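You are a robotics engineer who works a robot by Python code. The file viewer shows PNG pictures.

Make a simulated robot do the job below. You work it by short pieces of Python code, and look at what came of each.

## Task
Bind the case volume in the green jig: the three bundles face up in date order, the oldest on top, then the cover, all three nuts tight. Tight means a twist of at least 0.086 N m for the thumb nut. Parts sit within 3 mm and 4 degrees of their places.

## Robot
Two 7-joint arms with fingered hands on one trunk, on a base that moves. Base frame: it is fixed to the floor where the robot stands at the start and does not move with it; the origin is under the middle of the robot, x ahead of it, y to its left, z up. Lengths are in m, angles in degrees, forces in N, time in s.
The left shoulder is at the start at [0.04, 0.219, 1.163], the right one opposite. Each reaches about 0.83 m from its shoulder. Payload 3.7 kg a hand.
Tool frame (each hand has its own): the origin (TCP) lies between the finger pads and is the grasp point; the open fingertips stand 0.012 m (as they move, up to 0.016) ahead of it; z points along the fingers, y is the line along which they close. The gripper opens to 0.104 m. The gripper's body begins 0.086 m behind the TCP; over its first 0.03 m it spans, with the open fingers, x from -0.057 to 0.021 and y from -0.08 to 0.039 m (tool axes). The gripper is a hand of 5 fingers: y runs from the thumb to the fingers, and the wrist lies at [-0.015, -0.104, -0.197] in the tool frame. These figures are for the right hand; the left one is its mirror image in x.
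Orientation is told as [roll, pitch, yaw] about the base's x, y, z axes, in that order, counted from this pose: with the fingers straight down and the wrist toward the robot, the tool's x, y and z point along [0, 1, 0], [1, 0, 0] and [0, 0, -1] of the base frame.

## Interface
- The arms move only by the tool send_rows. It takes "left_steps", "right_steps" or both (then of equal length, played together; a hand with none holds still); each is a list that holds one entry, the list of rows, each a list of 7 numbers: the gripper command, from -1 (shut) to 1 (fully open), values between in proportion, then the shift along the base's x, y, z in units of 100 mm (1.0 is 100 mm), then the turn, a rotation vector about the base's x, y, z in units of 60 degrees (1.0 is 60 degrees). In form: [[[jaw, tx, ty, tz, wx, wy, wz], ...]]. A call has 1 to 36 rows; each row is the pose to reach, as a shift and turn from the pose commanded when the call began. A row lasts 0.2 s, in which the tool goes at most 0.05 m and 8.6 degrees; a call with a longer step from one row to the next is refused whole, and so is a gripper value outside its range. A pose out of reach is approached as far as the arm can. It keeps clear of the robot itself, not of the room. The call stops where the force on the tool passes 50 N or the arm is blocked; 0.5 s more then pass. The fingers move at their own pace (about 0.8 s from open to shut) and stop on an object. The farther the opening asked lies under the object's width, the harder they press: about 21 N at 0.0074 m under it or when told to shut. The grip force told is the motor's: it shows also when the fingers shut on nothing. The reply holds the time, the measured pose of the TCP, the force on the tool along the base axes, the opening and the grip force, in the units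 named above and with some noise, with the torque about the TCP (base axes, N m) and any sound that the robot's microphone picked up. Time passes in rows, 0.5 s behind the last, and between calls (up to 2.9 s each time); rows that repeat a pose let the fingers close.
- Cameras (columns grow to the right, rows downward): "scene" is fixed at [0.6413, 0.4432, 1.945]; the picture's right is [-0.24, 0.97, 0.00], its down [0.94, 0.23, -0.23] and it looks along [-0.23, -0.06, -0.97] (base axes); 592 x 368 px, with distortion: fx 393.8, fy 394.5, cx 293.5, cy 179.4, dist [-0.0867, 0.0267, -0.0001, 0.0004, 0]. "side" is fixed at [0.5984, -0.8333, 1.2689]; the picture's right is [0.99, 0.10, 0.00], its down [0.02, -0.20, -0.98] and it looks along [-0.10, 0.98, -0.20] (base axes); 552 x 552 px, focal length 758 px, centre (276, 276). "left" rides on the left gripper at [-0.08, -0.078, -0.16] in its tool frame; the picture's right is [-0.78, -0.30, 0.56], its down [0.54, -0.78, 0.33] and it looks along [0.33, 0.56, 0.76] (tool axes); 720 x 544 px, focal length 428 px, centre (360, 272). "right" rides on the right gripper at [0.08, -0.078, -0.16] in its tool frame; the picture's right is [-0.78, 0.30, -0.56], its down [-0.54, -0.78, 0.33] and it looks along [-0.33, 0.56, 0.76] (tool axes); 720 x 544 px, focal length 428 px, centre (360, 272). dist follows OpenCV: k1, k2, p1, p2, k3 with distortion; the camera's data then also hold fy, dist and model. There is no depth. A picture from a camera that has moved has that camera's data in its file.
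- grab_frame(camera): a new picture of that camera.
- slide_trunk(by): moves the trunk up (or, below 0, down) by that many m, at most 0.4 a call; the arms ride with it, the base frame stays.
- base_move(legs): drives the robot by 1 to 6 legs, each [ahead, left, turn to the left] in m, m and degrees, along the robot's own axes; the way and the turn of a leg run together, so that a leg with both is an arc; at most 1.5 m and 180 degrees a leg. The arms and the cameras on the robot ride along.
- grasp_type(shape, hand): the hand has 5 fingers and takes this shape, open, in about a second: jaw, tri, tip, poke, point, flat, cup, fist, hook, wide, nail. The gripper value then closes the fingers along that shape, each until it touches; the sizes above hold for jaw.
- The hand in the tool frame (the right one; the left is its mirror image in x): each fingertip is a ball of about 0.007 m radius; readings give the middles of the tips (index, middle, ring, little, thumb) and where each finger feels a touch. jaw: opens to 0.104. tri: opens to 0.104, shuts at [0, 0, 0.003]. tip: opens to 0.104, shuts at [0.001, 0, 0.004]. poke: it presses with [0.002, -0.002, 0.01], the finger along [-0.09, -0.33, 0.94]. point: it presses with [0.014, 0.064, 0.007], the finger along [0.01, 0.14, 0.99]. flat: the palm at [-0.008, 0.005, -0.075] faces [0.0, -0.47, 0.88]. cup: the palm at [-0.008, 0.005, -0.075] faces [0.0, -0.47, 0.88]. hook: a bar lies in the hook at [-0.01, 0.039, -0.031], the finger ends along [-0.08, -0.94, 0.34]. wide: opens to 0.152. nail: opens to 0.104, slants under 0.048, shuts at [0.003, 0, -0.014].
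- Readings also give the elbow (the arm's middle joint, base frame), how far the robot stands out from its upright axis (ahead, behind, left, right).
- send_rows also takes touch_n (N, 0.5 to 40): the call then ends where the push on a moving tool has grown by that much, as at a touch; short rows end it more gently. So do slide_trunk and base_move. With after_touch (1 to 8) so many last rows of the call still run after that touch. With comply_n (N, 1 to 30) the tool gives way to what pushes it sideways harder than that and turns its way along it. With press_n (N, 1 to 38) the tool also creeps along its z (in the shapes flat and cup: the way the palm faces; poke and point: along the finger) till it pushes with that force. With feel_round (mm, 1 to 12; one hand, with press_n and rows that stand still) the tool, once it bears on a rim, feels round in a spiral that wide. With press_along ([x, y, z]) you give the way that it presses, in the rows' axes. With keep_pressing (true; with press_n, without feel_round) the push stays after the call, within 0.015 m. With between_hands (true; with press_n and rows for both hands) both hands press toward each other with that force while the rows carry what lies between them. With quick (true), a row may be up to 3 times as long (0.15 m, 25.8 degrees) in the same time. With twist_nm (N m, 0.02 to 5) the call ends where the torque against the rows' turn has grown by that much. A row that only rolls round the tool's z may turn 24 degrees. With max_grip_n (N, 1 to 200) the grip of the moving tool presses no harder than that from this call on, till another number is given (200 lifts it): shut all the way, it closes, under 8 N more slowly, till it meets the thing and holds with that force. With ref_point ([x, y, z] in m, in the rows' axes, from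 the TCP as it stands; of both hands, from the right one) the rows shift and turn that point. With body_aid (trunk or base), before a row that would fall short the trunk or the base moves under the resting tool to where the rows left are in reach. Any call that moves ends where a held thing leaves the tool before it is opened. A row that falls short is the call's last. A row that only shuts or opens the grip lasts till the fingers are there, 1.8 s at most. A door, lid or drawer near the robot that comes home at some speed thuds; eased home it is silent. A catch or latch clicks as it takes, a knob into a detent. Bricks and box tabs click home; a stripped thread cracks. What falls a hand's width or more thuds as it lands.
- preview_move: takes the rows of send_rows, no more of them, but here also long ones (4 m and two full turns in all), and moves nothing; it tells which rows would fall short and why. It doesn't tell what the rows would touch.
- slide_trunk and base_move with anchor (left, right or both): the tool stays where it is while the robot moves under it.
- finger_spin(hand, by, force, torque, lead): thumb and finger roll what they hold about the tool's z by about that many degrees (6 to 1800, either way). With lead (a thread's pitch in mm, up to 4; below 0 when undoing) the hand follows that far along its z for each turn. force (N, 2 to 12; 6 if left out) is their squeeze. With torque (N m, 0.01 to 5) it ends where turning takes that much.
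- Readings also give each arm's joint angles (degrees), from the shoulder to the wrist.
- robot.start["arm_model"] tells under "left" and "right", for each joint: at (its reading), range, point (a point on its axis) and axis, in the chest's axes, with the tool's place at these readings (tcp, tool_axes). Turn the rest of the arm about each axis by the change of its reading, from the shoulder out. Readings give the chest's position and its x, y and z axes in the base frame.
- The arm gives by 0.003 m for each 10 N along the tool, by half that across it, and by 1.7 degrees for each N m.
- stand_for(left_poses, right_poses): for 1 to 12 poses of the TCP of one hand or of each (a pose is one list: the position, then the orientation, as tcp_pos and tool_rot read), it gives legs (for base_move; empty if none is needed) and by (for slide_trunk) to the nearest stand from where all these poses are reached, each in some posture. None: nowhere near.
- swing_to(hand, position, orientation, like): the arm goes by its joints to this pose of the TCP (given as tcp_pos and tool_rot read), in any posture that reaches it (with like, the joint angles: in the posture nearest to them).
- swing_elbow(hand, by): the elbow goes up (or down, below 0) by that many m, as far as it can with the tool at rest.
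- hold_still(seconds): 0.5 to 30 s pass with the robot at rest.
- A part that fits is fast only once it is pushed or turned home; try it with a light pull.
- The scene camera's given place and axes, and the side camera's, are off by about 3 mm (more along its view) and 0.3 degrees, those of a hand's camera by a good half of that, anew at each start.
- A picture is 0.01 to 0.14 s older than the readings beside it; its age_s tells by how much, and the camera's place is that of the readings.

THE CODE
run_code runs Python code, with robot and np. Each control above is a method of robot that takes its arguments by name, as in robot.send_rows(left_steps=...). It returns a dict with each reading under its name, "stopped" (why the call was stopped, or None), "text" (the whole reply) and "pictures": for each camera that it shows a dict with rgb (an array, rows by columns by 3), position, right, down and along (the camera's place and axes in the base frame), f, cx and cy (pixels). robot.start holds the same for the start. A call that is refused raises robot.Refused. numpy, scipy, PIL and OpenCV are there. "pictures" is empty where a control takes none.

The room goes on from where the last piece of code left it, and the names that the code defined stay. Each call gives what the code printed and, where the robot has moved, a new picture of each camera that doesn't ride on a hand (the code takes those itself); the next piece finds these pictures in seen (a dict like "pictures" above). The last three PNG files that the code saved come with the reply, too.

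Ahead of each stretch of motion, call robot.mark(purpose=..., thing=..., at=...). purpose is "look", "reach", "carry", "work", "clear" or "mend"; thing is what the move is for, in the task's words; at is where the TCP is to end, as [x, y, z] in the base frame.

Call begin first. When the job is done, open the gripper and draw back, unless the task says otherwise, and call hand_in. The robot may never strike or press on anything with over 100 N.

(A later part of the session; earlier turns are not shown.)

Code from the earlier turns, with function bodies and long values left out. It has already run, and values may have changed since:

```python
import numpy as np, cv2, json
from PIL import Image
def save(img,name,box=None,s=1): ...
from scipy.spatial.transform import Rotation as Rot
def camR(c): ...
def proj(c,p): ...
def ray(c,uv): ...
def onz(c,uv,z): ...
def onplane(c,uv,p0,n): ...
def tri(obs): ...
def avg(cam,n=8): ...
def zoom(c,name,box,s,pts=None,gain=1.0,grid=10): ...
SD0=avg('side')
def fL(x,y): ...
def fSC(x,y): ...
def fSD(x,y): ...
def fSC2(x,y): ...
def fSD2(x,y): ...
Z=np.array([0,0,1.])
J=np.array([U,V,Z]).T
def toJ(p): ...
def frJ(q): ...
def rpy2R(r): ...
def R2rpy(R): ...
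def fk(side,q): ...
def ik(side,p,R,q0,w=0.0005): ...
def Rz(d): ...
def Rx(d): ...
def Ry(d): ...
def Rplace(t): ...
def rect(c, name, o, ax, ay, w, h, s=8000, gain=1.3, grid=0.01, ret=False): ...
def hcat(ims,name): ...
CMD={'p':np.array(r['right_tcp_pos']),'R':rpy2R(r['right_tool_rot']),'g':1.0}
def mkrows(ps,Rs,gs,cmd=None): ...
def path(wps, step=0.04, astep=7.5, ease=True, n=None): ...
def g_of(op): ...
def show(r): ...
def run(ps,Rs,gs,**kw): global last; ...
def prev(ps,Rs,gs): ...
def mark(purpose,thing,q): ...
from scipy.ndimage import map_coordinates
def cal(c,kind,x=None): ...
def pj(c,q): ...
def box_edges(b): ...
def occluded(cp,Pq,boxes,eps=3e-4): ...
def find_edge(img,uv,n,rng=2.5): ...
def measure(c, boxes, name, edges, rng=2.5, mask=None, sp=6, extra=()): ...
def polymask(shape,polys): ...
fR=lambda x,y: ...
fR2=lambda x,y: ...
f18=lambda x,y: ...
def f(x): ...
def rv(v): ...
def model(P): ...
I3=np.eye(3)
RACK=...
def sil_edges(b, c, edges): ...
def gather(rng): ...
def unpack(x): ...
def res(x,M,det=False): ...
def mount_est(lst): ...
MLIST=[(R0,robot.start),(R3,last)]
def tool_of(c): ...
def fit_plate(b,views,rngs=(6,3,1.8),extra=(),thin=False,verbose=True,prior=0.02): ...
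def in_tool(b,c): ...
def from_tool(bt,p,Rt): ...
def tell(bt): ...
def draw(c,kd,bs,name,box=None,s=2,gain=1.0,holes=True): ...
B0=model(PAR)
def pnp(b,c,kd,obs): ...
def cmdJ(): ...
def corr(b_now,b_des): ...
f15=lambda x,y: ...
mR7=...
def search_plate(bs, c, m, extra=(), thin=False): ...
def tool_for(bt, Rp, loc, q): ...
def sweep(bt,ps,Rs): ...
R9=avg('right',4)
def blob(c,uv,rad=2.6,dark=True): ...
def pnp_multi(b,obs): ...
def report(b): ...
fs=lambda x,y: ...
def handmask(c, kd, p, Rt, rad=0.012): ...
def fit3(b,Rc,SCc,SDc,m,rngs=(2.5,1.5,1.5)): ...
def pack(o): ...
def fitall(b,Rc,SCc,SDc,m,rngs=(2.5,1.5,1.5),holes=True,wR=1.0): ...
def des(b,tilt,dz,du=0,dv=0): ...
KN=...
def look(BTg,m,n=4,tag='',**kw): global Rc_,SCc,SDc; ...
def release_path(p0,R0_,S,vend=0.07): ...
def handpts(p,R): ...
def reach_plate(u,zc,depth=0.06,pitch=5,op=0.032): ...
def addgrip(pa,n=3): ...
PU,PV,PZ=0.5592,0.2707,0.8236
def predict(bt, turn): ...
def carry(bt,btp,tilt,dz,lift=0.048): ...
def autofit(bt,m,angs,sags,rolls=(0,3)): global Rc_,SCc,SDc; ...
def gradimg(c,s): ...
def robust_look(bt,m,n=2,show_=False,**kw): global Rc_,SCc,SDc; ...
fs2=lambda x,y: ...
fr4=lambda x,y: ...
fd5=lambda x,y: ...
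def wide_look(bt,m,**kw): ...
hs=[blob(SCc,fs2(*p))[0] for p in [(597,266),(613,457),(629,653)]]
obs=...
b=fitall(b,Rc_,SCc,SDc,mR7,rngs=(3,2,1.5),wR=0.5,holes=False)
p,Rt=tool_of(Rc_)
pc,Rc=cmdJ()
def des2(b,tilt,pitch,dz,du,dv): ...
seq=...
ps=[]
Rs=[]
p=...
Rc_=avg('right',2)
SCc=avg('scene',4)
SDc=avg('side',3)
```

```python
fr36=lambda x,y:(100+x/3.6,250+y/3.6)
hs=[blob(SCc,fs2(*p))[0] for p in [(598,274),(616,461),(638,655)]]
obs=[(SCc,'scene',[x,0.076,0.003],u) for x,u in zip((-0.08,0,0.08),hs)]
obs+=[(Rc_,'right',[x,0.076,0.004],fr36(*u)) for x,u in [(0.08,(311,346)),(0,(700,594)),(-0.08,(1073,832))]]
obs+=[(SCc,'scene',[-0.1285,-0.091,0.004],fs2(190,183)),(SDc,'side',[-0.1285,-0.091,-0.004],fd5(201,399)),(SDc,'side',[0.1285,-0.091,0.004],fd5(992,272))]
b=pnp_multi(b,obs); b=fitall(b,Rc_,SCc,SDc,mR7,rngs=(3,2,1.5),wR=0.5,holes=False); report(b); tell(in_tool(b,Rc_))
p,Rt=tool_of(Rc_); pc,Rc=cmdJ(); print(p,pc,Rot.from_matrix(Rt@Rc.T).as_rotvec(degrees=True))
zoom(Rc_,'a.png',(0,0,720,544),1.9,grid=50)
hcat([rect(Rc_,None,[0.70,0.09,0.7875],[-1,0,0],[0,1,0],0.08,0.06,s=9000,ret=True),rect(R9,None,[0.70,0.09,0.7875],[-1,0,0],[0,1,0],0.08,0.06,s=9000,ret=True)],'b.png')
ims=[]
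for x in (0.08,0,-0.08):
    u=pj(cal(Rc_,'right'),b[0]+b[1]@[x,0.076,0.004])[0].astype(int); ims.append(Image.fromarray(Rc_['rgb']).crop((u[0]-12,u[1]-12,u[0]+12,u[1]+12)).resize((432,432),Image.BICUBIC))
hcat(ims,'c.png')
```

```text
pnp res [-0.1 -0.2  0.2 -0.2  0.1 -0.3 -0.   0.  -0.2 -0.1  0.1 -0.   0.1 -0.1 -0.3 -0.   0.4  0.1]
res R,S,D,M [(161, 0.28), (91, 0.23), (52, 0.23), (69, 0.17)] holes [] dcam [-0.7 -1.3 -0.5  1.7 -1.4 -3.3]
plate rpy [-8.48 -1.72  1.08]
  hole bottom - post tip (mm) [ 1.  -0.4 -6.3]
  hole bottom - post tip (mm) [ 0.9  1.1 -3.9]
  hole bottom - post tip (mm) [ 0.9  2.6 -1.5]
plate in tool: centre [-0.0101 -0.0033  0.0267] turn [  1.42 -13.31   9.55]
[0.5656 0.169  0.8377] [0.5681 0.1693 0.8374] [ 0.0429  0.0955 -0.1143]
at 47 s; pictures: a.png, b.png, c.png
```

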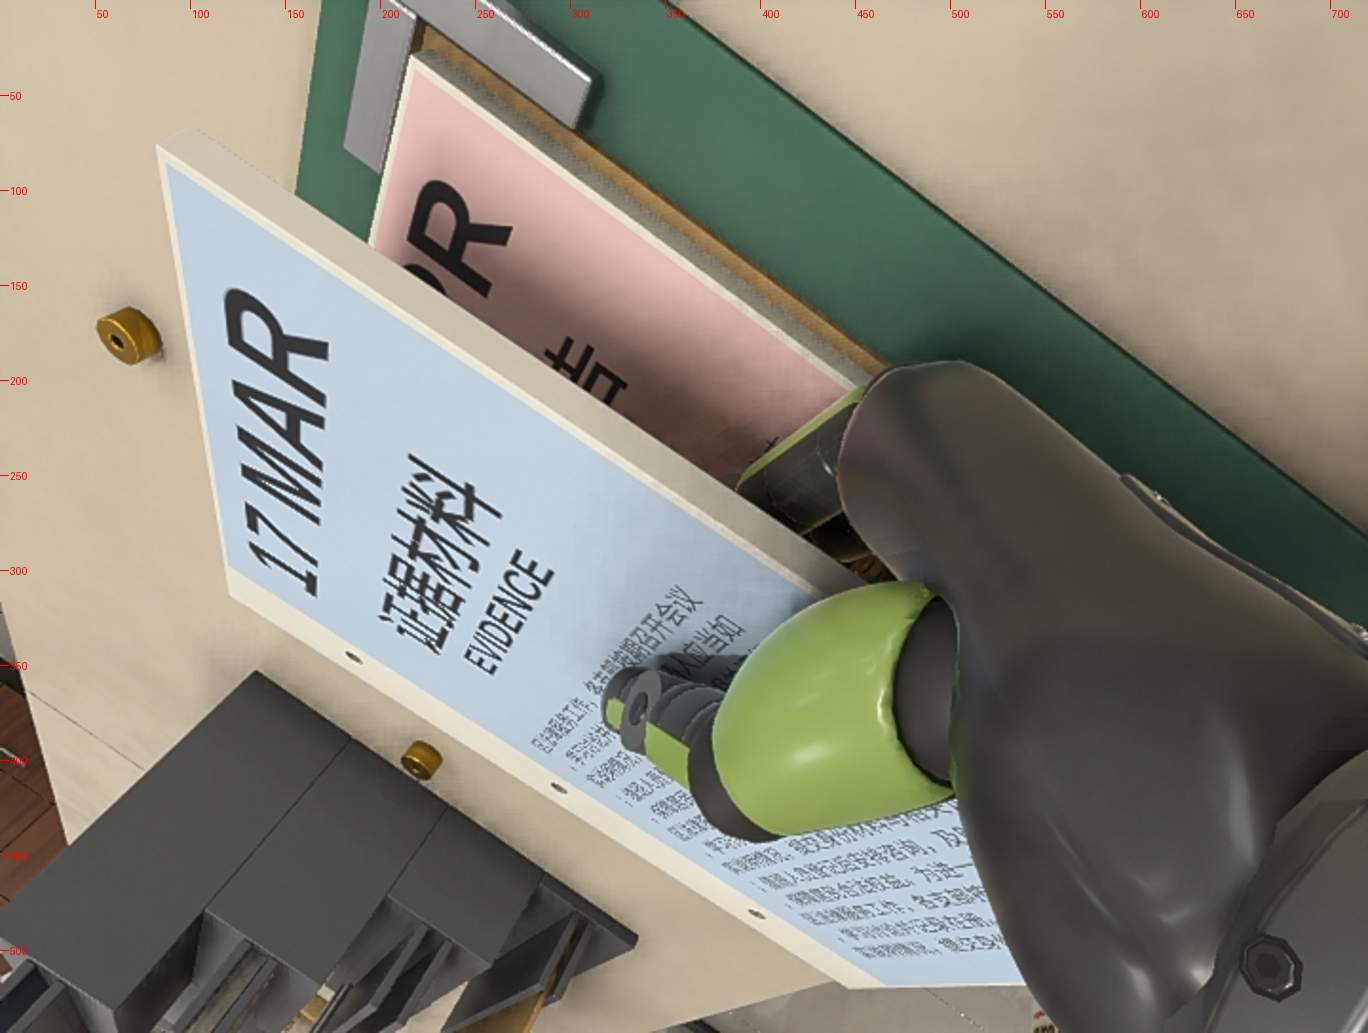

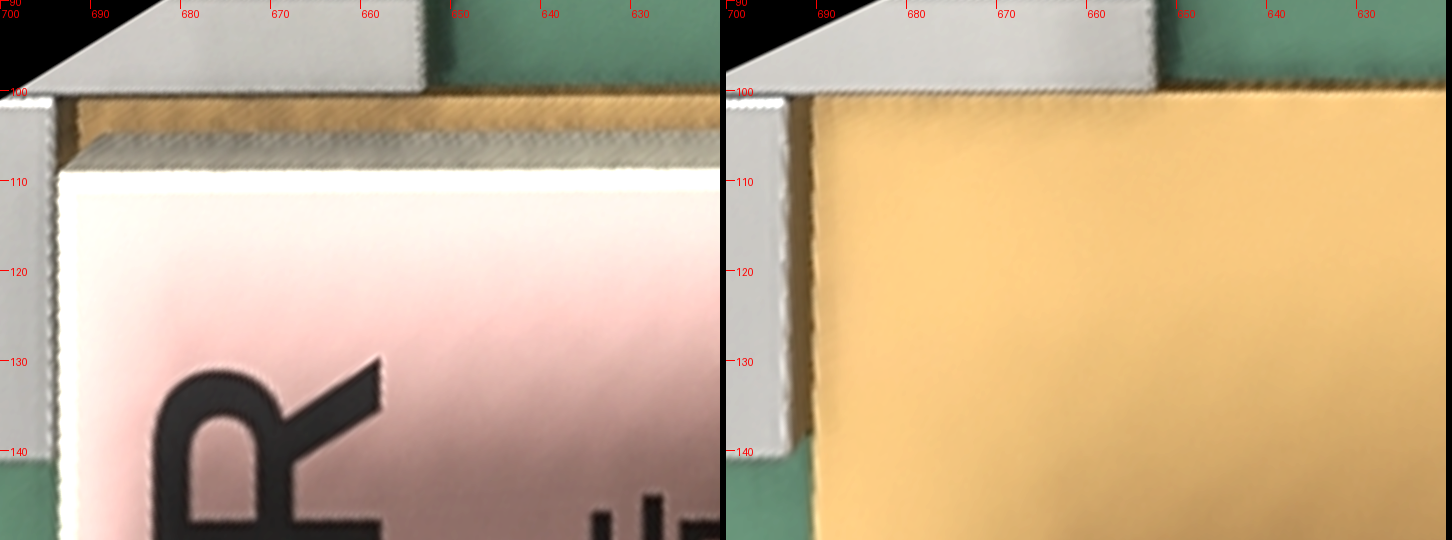

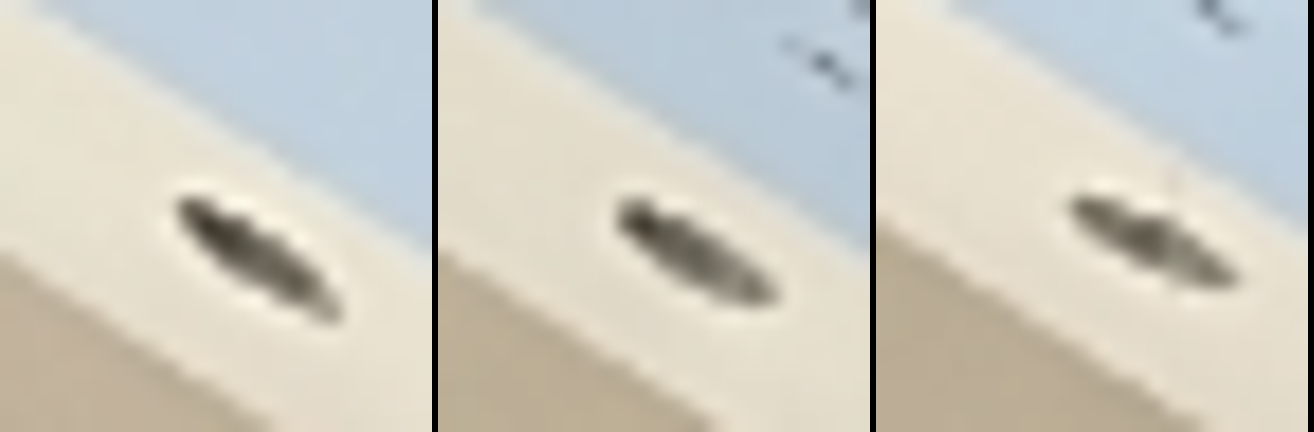

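```python
BT=in_tool(b,Rc_)
def des3(b,tilt,pitch,yaw,dz,du,dv):
    Rp=Rz(yaw)@Ry(pitch)@Rx(-tilt); return (np.array([PU+du,PV+dv,PZ+dz])-Rp@[0,0.076,-b[2][2]],Rp,b[2])
seq=[(8.5,-1.4,0.7,-0.004,0.0008,0.0006),(8.5,-1.1,0.3,-0.004,0.0006,0.0002),(8.5,-0.8,0.0,-0.004,0.0004,0.0),(8.5,-0.8,-0.1,-0.004,0.0003,0.0),(8.5,-0.8,-0.1,-0.004,0.0003,0.0)]
ps=[];Rs=[]
for s_ in seq:
    p,R=corr(b,des3(b,*s_)); ps.append(p); Rs.append(R)
r=run(ps,Rs,[-1]*len(ps))
Rc_=avg('right',2); SCc=avg('scene',4); SDc=avg('side',3)
zoom(Rc_,'a.png',(100,250,480,520),3.6); zoom(SDc,'b.png',(160,330,400,470),5); zoom(SCc,'c.png',(220,140,340,280),7)
```

```text
t 48.3 stopped None | tcpJ [0.5634 0.1679 0.8386] rot [54.7, 75.1, -29.4] elbowJ [ 0.25 -0.16  1.03]
   {'force': [1.2, 0.2, -2.3], 'torque': [-0.03, 0.01, 0.0], 'opening': 0.0015, 'gripper_force': 20.6, 'joint angles': [26.6, 64.5, -51.0, 108.9, -88.0, 40.7, -62.3]}
   right_fingertips: [[0.0051, 0.0081, 0.0044], [-0.0112, 0.0069, 0.0039], [-0.0273, 0.0058, -0.0006], [-0.0431, 0.0019, -0.0119], [0.0006, -0.0099, 0.002]]
   right_touch: [[0.0051, 0.0036, 0.0047], [-0.01, 0.002, 0.0049], [-0.0268, -0.0004, 0.0], -, [-0.0001, -0.0054, 0.0022]]
   right joints allow a turn about the tool's z of: [360.0, -200.0]
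   chest position: [0.0215, 0.3647, 1.1628]
at 48 s; pictures: scene, side, a.png, b.png, c.png
```

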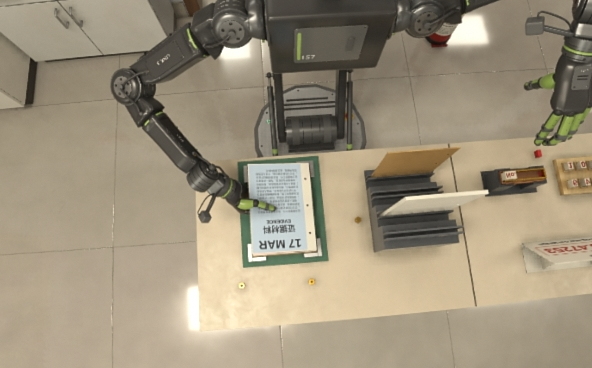

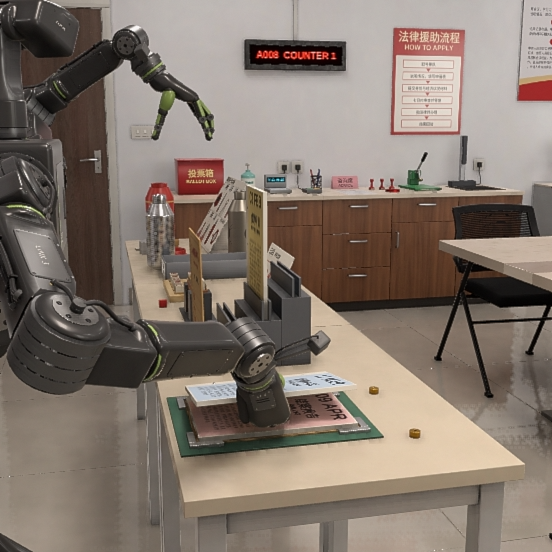

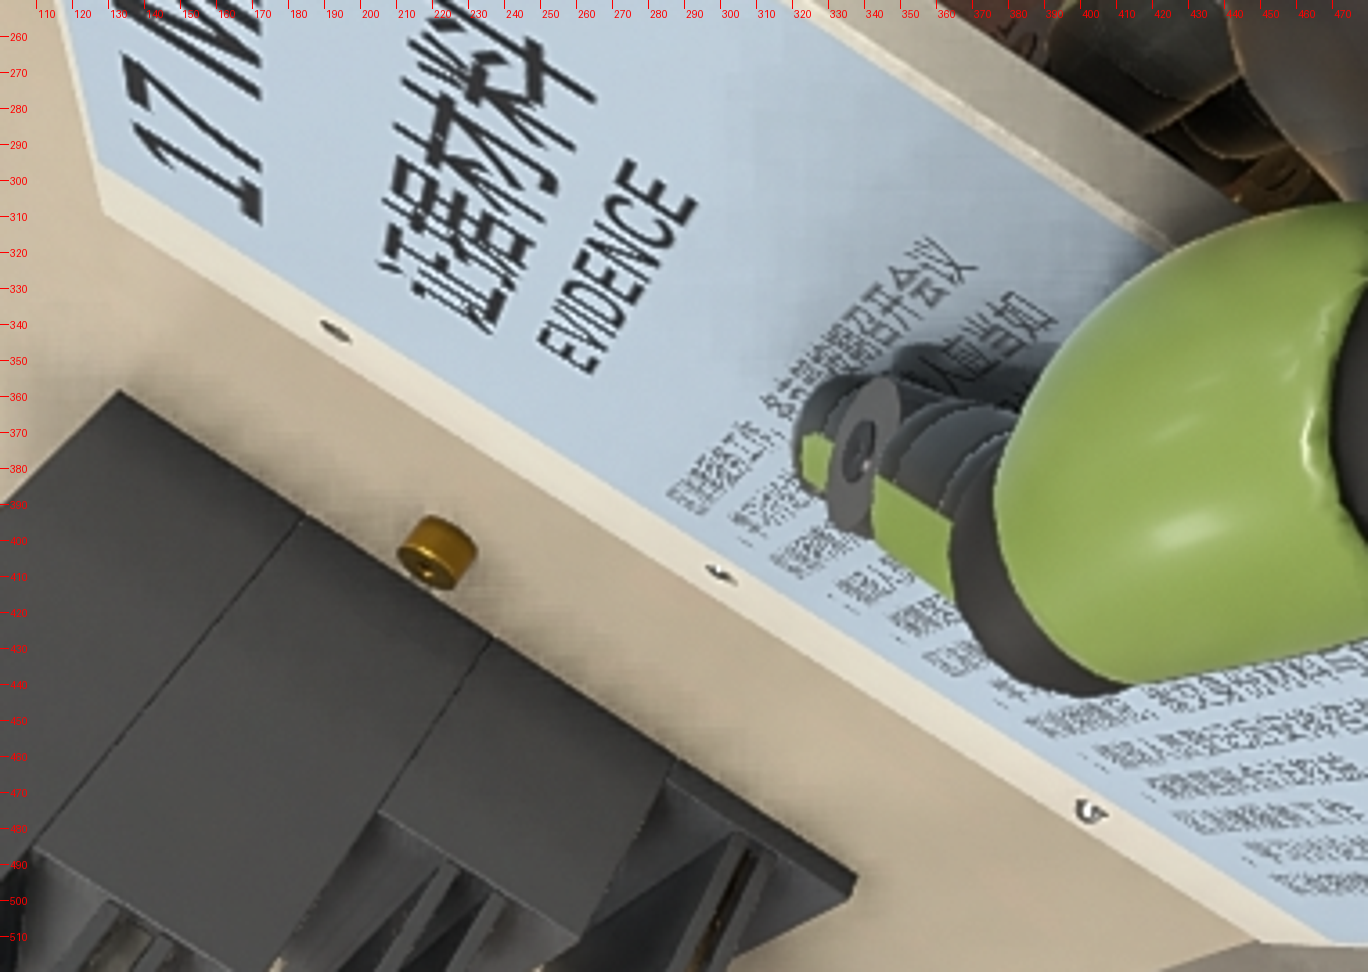

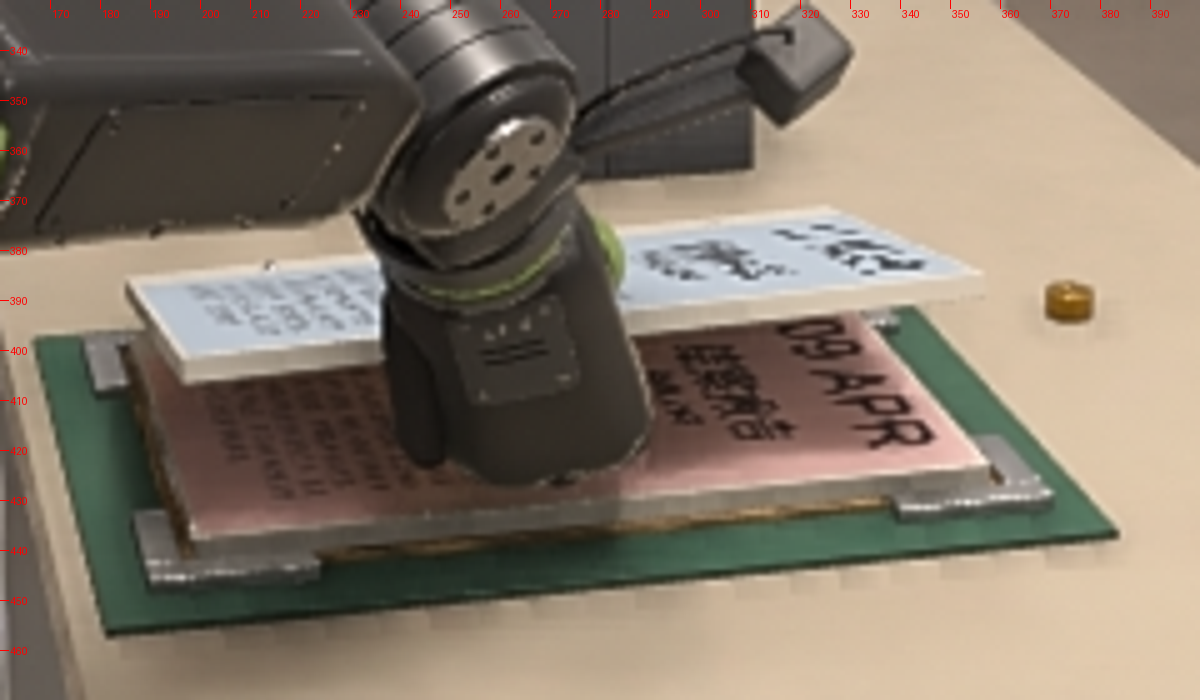

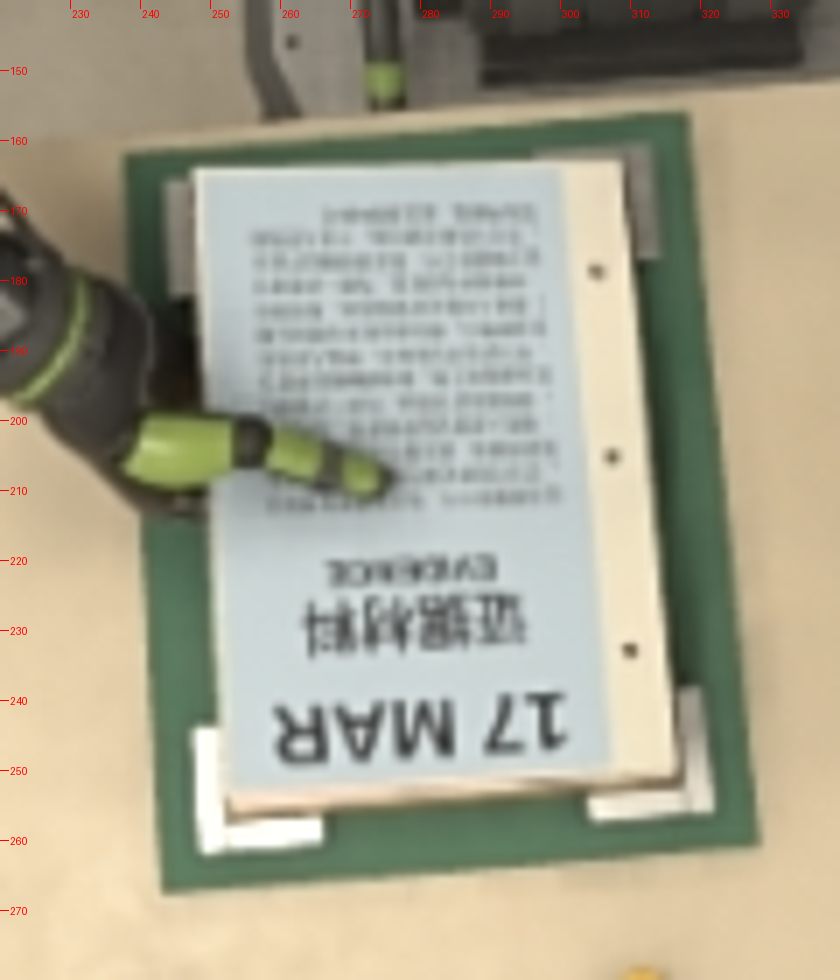

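```python
hs=[blob(SCc,fs2(*p))[0] for p in [(597,272),(612,457),(630,650)]]
obs=[(SCc,'scene',[x,0.076,0.003],u) for x,u in zip((-0.08,0,0.08),hs)]
obs+=[(Rc_,'right',[x,0.076,0.004],fr36(*u)) for x,u in [(0.08,(336,331)),(0,(721,574)),(-0.08,(1091,807))]]
obs+=[(SCc,'scene',[-0.1285,-0.091,0.004],fs2(194,169)),(SDc,'side',[-0.1285,-0.091,-0.004],fd5(184,383)),(SDc,'side',[0.1285,-0.091,0.004],fd5(984,272))]
b=pnp_multi(b,obs); b=fitall(b,Rc_,SCc,SDc,mR7,rngs=(3,2,1.5),wR=0.5,holes=False); report(b); tell(in_tool(b,Rc_))
TIPS=np.array([[0.0056,0.015,0.0031],[-0.0112,0.015,0.0038],[-0.0273,0.0158,0.0001],[-0.0433,0.0165,-0.0133]])
p0,R0_=cmdJ(); n=Rx(-13)@Z
for a in (0,5,7,9,11): print(a,((TIPS@(Ry(a)@R0_).T)@n*1000).round(1),(p0+(KN+[0,0.004,0])@(Ry(a)@R0_).T)[:,2].min())
```

```text
pnp res [-0.2  0.   0.   0.2  0.   0.   0.1  0.   0.  -0.  -0.1  0.  -0.1 -0.1  0.   0.1 -0.  -0.1]
res R,S,D,M [(165, 0.08), (89, 0.18), (45, 0.17), (70, 0.04)] holes [] dcam [ 0.4 -0.7  0.2 -0.   0.1 -2.7]
plate rpy [-11.55  -1.39  -0.07]
  hole bottom - post tip (mm) [ -1.8  -0.9 -11.3]
  hole bottom - post tip (mm) [-1.9 -1.  -9.4]
  hole bottom - post tip (mm) [-1.9 -1.1 -7.4]
plate in tool: centre [-0.0136 -0.002   0.0262] turn [ -1.36 -13.17   8.49]
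0 [-13.6 -16.3 -20.  -24.3] 0.7948852783000462
5 [-14.3 -15.6 -18.  -20.7] 0.7958643125077793
7 [-14.5 -15.3 -17.1 -19.2] 0.7963446978488925
9 [-14.8 -15.  -16.2 -17.7] 0.7968749665618242
11 [-15.  -14.7 -15.3 -16.2] 0.7974544725958296
at 48 s; pictures: none, as the robot has not moved
```

```python
def release2(roll,S,extra_tilt=20,vend=0.07,du=0.001):
    p0,R0_=cmdJ(); Rl=Ry(roll)@R0_
    pre=[[p0+[du/2,0,0],p0+[du,0,0.0005]],[Ry(roll*0.5)@R0_,Rl],[g_of(0.010),g_of(0.016)]]
    sv=dict(CMD); CMD.update(p=frJ(pre[0][-1]),R=J@Rl,g=g_of(0.016))
    wp=[(p0+[du,-0.022,0.002],Rx(-0.1*extra_tilt)@Rl,g_of(0.016)),(np.array([p0[0]+du,0.114,p0[2]-0.004]),Rx(-0.65*extra_tilt)@Rl,g_of(0.016)),(np.array([p0[0]+du,0.09,p0[2]-0.013]),Rx(-extra_tilt)@Rl,g_of(0.016)),(np.array([p0[0]+du,vend,p0[2]-0.012]),Rx(-extra_tilt)@Rl,g_of(0.016))]
    pa=path(wp,step=0.012,astep=5); CMD.update(sv)
    pa=[pre[i]+pa[i] for i in range(3)]
    KO=KN+[0,0.003,0]
    for p,R in zip(pa[0],pa[1]):
        K=p+KO@R.T; clear=np.where(K[:,1]>0.094,K[:,2]-S,K[:,2]-0.784).min(); print(p.round(3),'clearance',round(clear*1000,1))
    return pa
pa=release2(9,0.7955)
mark('clear','the 17 MAR bundle',pa[0][-1])
r=run(*pa)
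Rc_=avg('right',3); SCc=avg('scene',4); SDc=avg('side',4); Rpost2=Rc_
bflat=(np.array([PU,PV-0.076,0.7995]),I3,B0['pink'][2])
draw(Rc_,'right',[bflat],'a.png',s=1.5); draw(SDc,'side',[bflat],'b.png',box=(160,330,400,470),s=5); draw(SCc,'scene',[bflat],'c.png',box=(220,140,340,280),s=7)
```

```text
[0.566 0.168 0.837] clearance 1.2
[0.567 0.168 0.838] clearance 2.9
[0.567 0.162 0.839] clearance 4.1
[0.567 0.15  0.839] clearance 5.4
[0.567 0.138 0.839] clearance 6.8
[0.567 0.127 0.837] clearance 18.8
[0.567 0.115 0.834] clearance 18.8
[0.567 0.105 0.829] clearance 16.9
[0.567 0.094 0.825] clearance 14.8
[0.567 0.082 0.824] clearance 15.3
[0.567 0.074 0.825] clearance 15.8
[0.567 0.07  0.825] clearance 16.3
t 51.4 stopped None | tcpJ [0.5637 0.0692 0.8258] rot [14.2, 58.9, -68.7] elbowJ [ 0.25 -0.17  1.07]
   {'force': [0.5, 1.0, -0.9], 'torque': [0.02, -0.01, 0.02], 'opening': 0.0171, 'gripper_force': 0.1, 'joint angles': [35.4, 70.3, -52.9, 106.2, -95.7, 60.2, -55.5]}
   right_fingertips: [[0.0057, 0.0154, 0.004], [-0.0111, 0.0151, 0.0034], [-0.0267, 0.0154, 0.0], [-0.0419, 0.0184, -0.0115], [0.0002, -0.016, 0.0032]]
   right joints allow a turn about the tool's z of: [360.0, -210.0]
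   chest position: [0.0212, 0.3644, 1.1628]
at 51 s; pictures: scene, side, a.png, b.png, c.png
```

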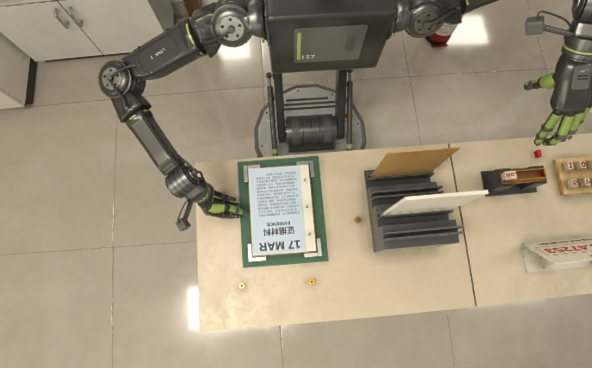

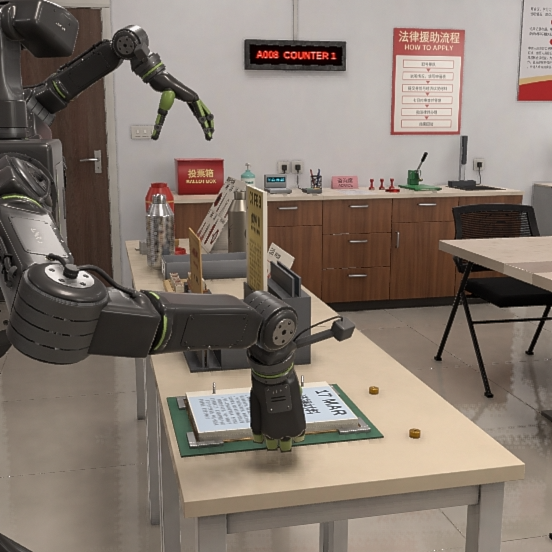

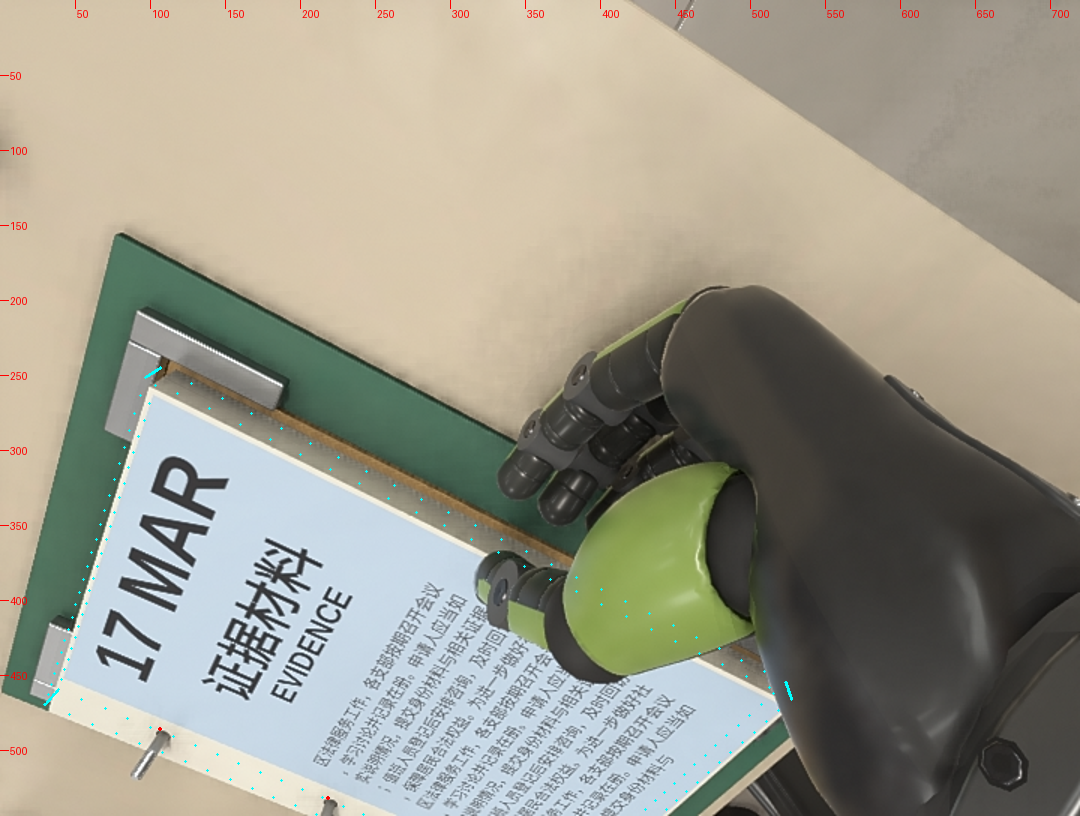

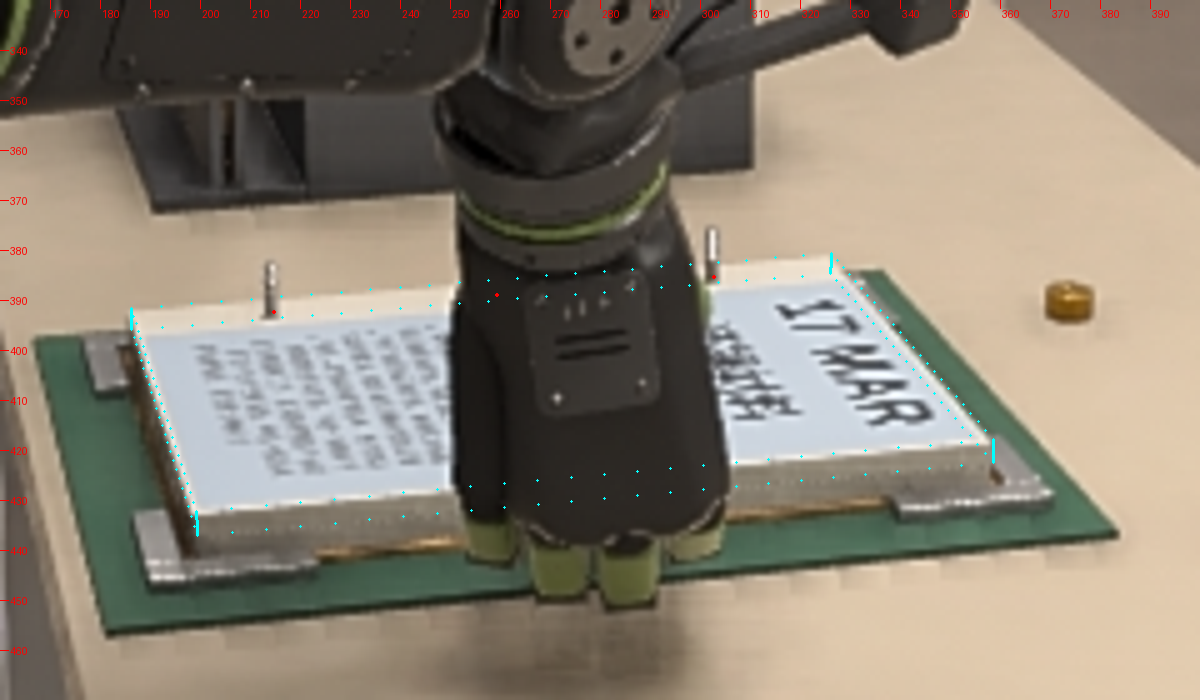

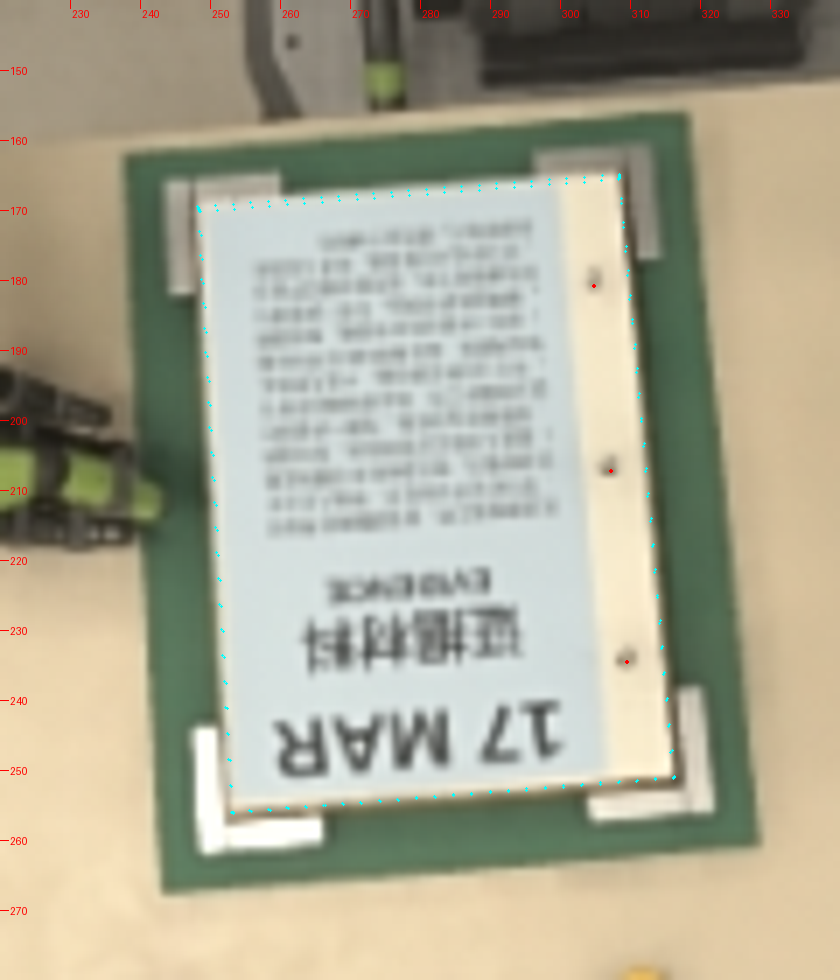

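```python
pa=reach_plate(0.6132,1.0066,depth=0.058)
t=robot.preview_move(right_steps=[mkrows(*pa)])['text']; print(t); assert t.startswith('every row')
mark('reach','the 03 FEB bundle',pa[0][-1])
r=run(*addgrip(pa,2))
Rg_=avg('right',3); SCg=avg('scene',6); SDg=avg('side',6); MLIST.append((Rg_,r))
bb=B0['yel']
bg=search_plate([(bb[0]+[d,0,0],rv([0,d/0.12,0])@bb[1],bb[2]) for d in (0,-0.0015,-0.003,0.0015)],Rg_,mR7,RACK); BT=in_tool(bg,Rg_); tell(BT)
draw(Rg_,'right',[bg],'a.png',s=1.5)
def post_u(c):
    # centre of each post in the side picture, by the dark shank and the shiny top's outline
    out=[]; cc=cal(c,'side'); img=c['rgb'].astype(float)
    for x in (-0.08,0,0.08):
        us=[]
        for z in (0.8135,0.8155,0.8175,0.8195):
            uv=pj(cc,[PU+x,PV,z])[0]; s=np.arange(-4,4.01,0.1)
            pr=np.stack([map_coordinates(img[...,ch],[np.full_like(s,uv[1]-.5),uv[0]+s-.5],order=1) for ch in range(3)],1)
            ch=pr[:,0]-pr[:,2]; bg_=np.linspace(ch[:8].mean(),ch[-8:].mean(),len(s)); w=np.clip(bg_-ch,0,None); w=np.clip(w-0.2*w.max(),0,None)
            us.append((s*w).sum()/w.sum())
        sc=(pj(cc,[PU+x+0.001,PV,0.817])-pj(cc,[PU+x,PV,0.817]))[0,0]; out.append(np.mean(us)/sc)
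    return np.array(out)
print('posts du now',post_u(SDg),'at start',post_u(SD0))
zoom(SDg,'c.png',(200,365,320,405),12,pts=np.vstack([pj(cal(SDg,'side'),[PU+x,PV,z]) for x in (-0.08,0,0.08) for z in (0.8035,0.8235)]))
```

```text
every row is in reach
right fingertips at the last pose, as now bent (base frame): [[0.428, 0.698, 1.018], [0.427, 0.699, 1.001], [0.429, 0.697, 0.985], [0.434, 0.688, 0.969], [0.398, 0.687, 1.012]]
t 57.1 stopped None | tcpJ [0.6112 0.5235 1.0117] rot [94.7, -0.2, 18.5] elbowJ [0.32 0.12 0.88]
   {'force': [1.3, 1.1, -0.4], 'torque': [0.09, -0.22, 0.0], 'opening': 0.0036, 'gripper_force': 21.7, 'joint angles': [25.4, 2.4, -45.2, 97.8, -149.9, 19.4, -95.5]}
   right_mean force: [1.16, 0.48, 0.23]
   right_fingertips: [[0.0054, 0.0065, 0.0036], [-0.0105, 0.0085, 0.0047], [-0.0263, 0.0077, -0.0002], [-0.0435, 0.0084, -0.0122], [-0.0003, -0.0097, 0.0029]]
   right_touch: [[0.0057, 0.0035, 0.004], [-0.011, 0.0025, 0.0042], [-0.0276, 0.0028, -0.0006], [-0.0433, 0.004, -0.0112], [0.0001, -0.0046, 0.0031]]
   right joints allow a turn about the tool's z of: [100.0, -150.0]
   chest position: [0.0213, 0.3681, 1.162]
inliers (np.int64(221), 244)
plate in tool: centre [-0.008  -0.0016  0.0323] turn [ 0.42 -4.9  -1.11]
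posts du now [-0.983  -0.8604 -0.762 ] at start [-0.6711 -0.5674 -0.6697]
at 57 s; pictures: scene, side, a.png, c.png
```

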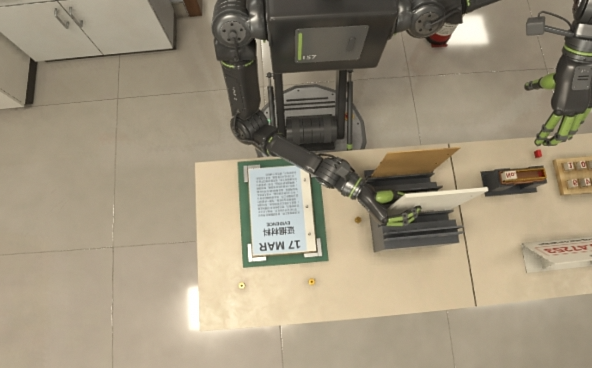

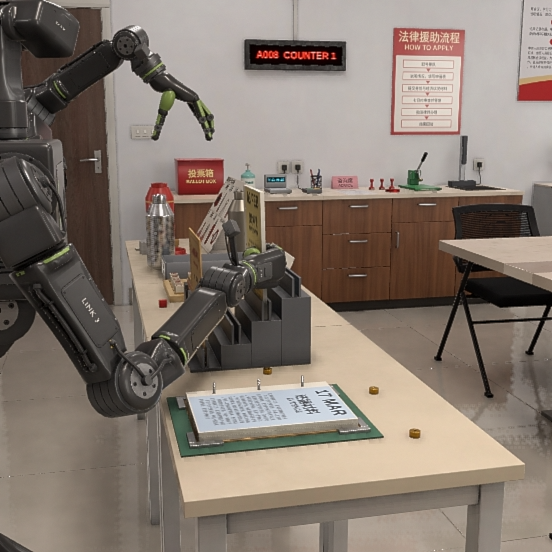

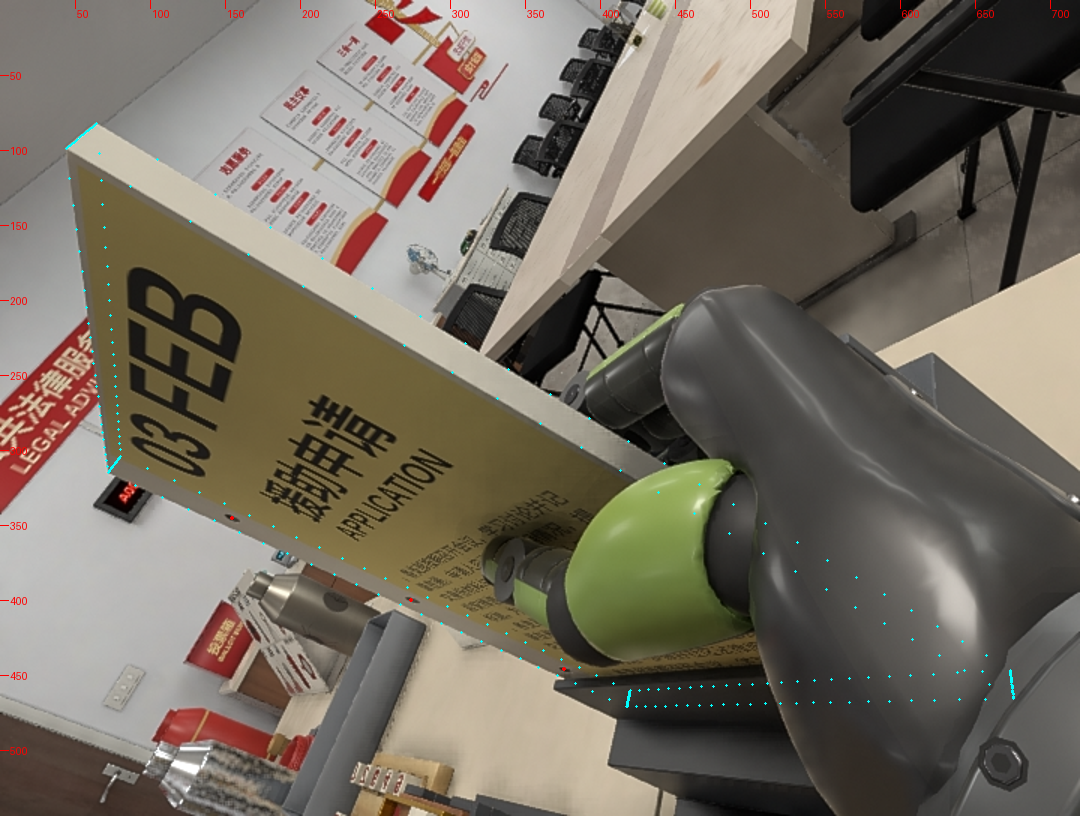

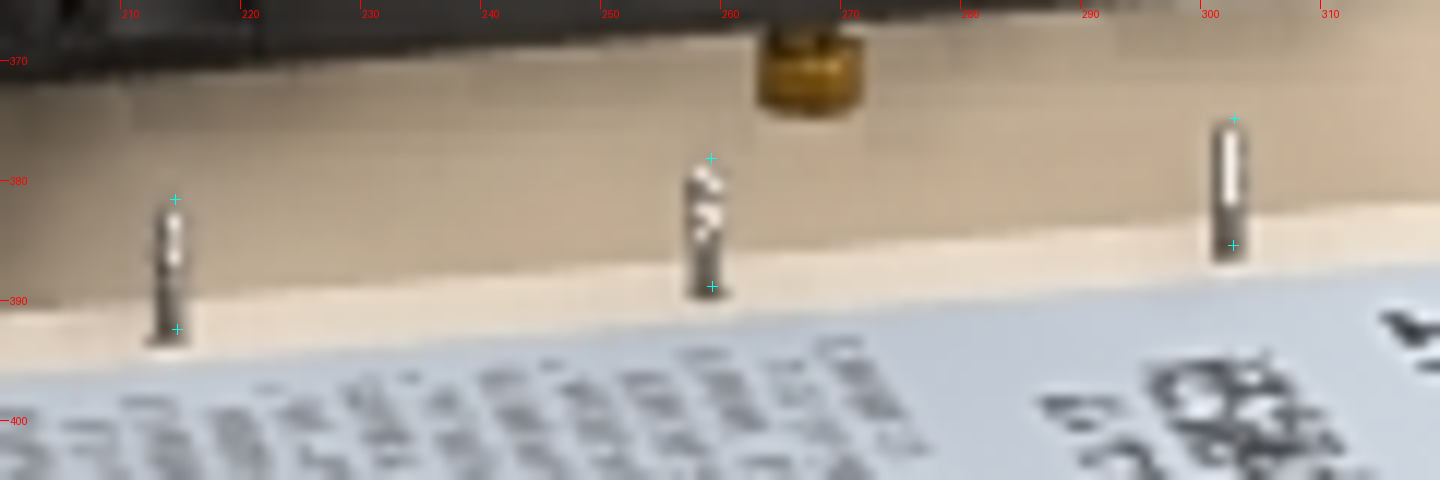

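```python
PU,PV,PZ=0.5583,0.2708,0.8231
BTp=predict(BT,[-7.5,-13.5,3.5])
pa=carry(BT,BTp,14,0.016); pa=[x+[x[-1]]*2 for x in pa]
t=robot.preview_move(right_steps=[mkrows(*pa)])['text']; print(t); assert t.startswith('every row')
mark('carry','the 03 FEB bundle',pa[0][-1]-[0,0,0.022])
r=run(*pa)
b=autofit(BT,mR7,np.arange(-22,-7,1.5),np.arange(-10.5,-4,1.5),(0,1.5,3,4.5,6))
```

```text
every row is in reach
right fingertips at the last pose, as now bent (base frame): [[0.486, 0.339, 0.861], [0.47, 0.338, 0.859], [0.454, 0.332, 0.858], [0.439, 0.319, 0.857], [0.479, 0.339, 0.878]]
t 61.8 stopped None | tcpJ [0.5624 0.1657 0.8656] rot [45.3, 81.8, -39.2] elbowJ [ 0.25 -0.16  1.03]
   {'force': [-0.3, -1.2, -2.8], 'torque': [-0.07, -0.02, 0.01], 'opening': 0.0029, 'gripper_force': 20.8, 'joint angles': [24.1, 64.2, -42.9, 109.0, -81.0, 48.6, -61.3]}
   right_mean force: [0.02, 0.15, -3.03]
   right_fingertips: [[0.0067, 0.0073, 0.0037], [-0.0104, 0.0072, 0.0019], [-0.0275, 0.0067, 0.0007], [-0.0428, 0.0052, -0.0129], [0.001, -0.0107, 0.0026]]
   right_touch: [[0.0073, 0.0032, 0.0035], [-0.0116, 0.0021, 0.0037], [-0.0268, 0.0006, 0.0006], -, [0.001, -0.0059, 0.0022]]
   right joints allow a turn about the tool's z of: [360.0, -210.0]
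   chest position: [0.0209, 0.3664, 1.1637]
[(np.float64(14980.254208014565), np.float64(-14.5), np.float64(-9.0), 4.5, -0.003), (np.float64(14916.124309900062), np.float64(-13.0), np.float64(-9.0), 4.5, -0.003), (np.float64(14625.638271789721), np.float64(-14.5), np.float64(-7.5), 3, -0.003)]
res R,S,D,M [(109, 0.34), (83, 0.18), (34, 0.63), (47, 0.92)] holes [-0.32  0.04 -0.01  0.21  0.18  0.37] dcam [ -0.4   0.3  -3.   -0.5  -1.1 -27.9]
plate rpy [-15.63   2.79   1.22]
  hole bottom - post tip (mm) [-3.6 -3.9 18.2]
  hole bottom - post tip (mm) [-3.7 -2.2 14.3]
  hole bottom - post tip (mm) [-3.8 -0.5 10.4]
plate in tool: centre [-0.0119  0.0011  0.0286] turn [ -9.35 -15.17   5.74]
at 62 s; pictures: scene, side, a.png, b.png, c.png
```

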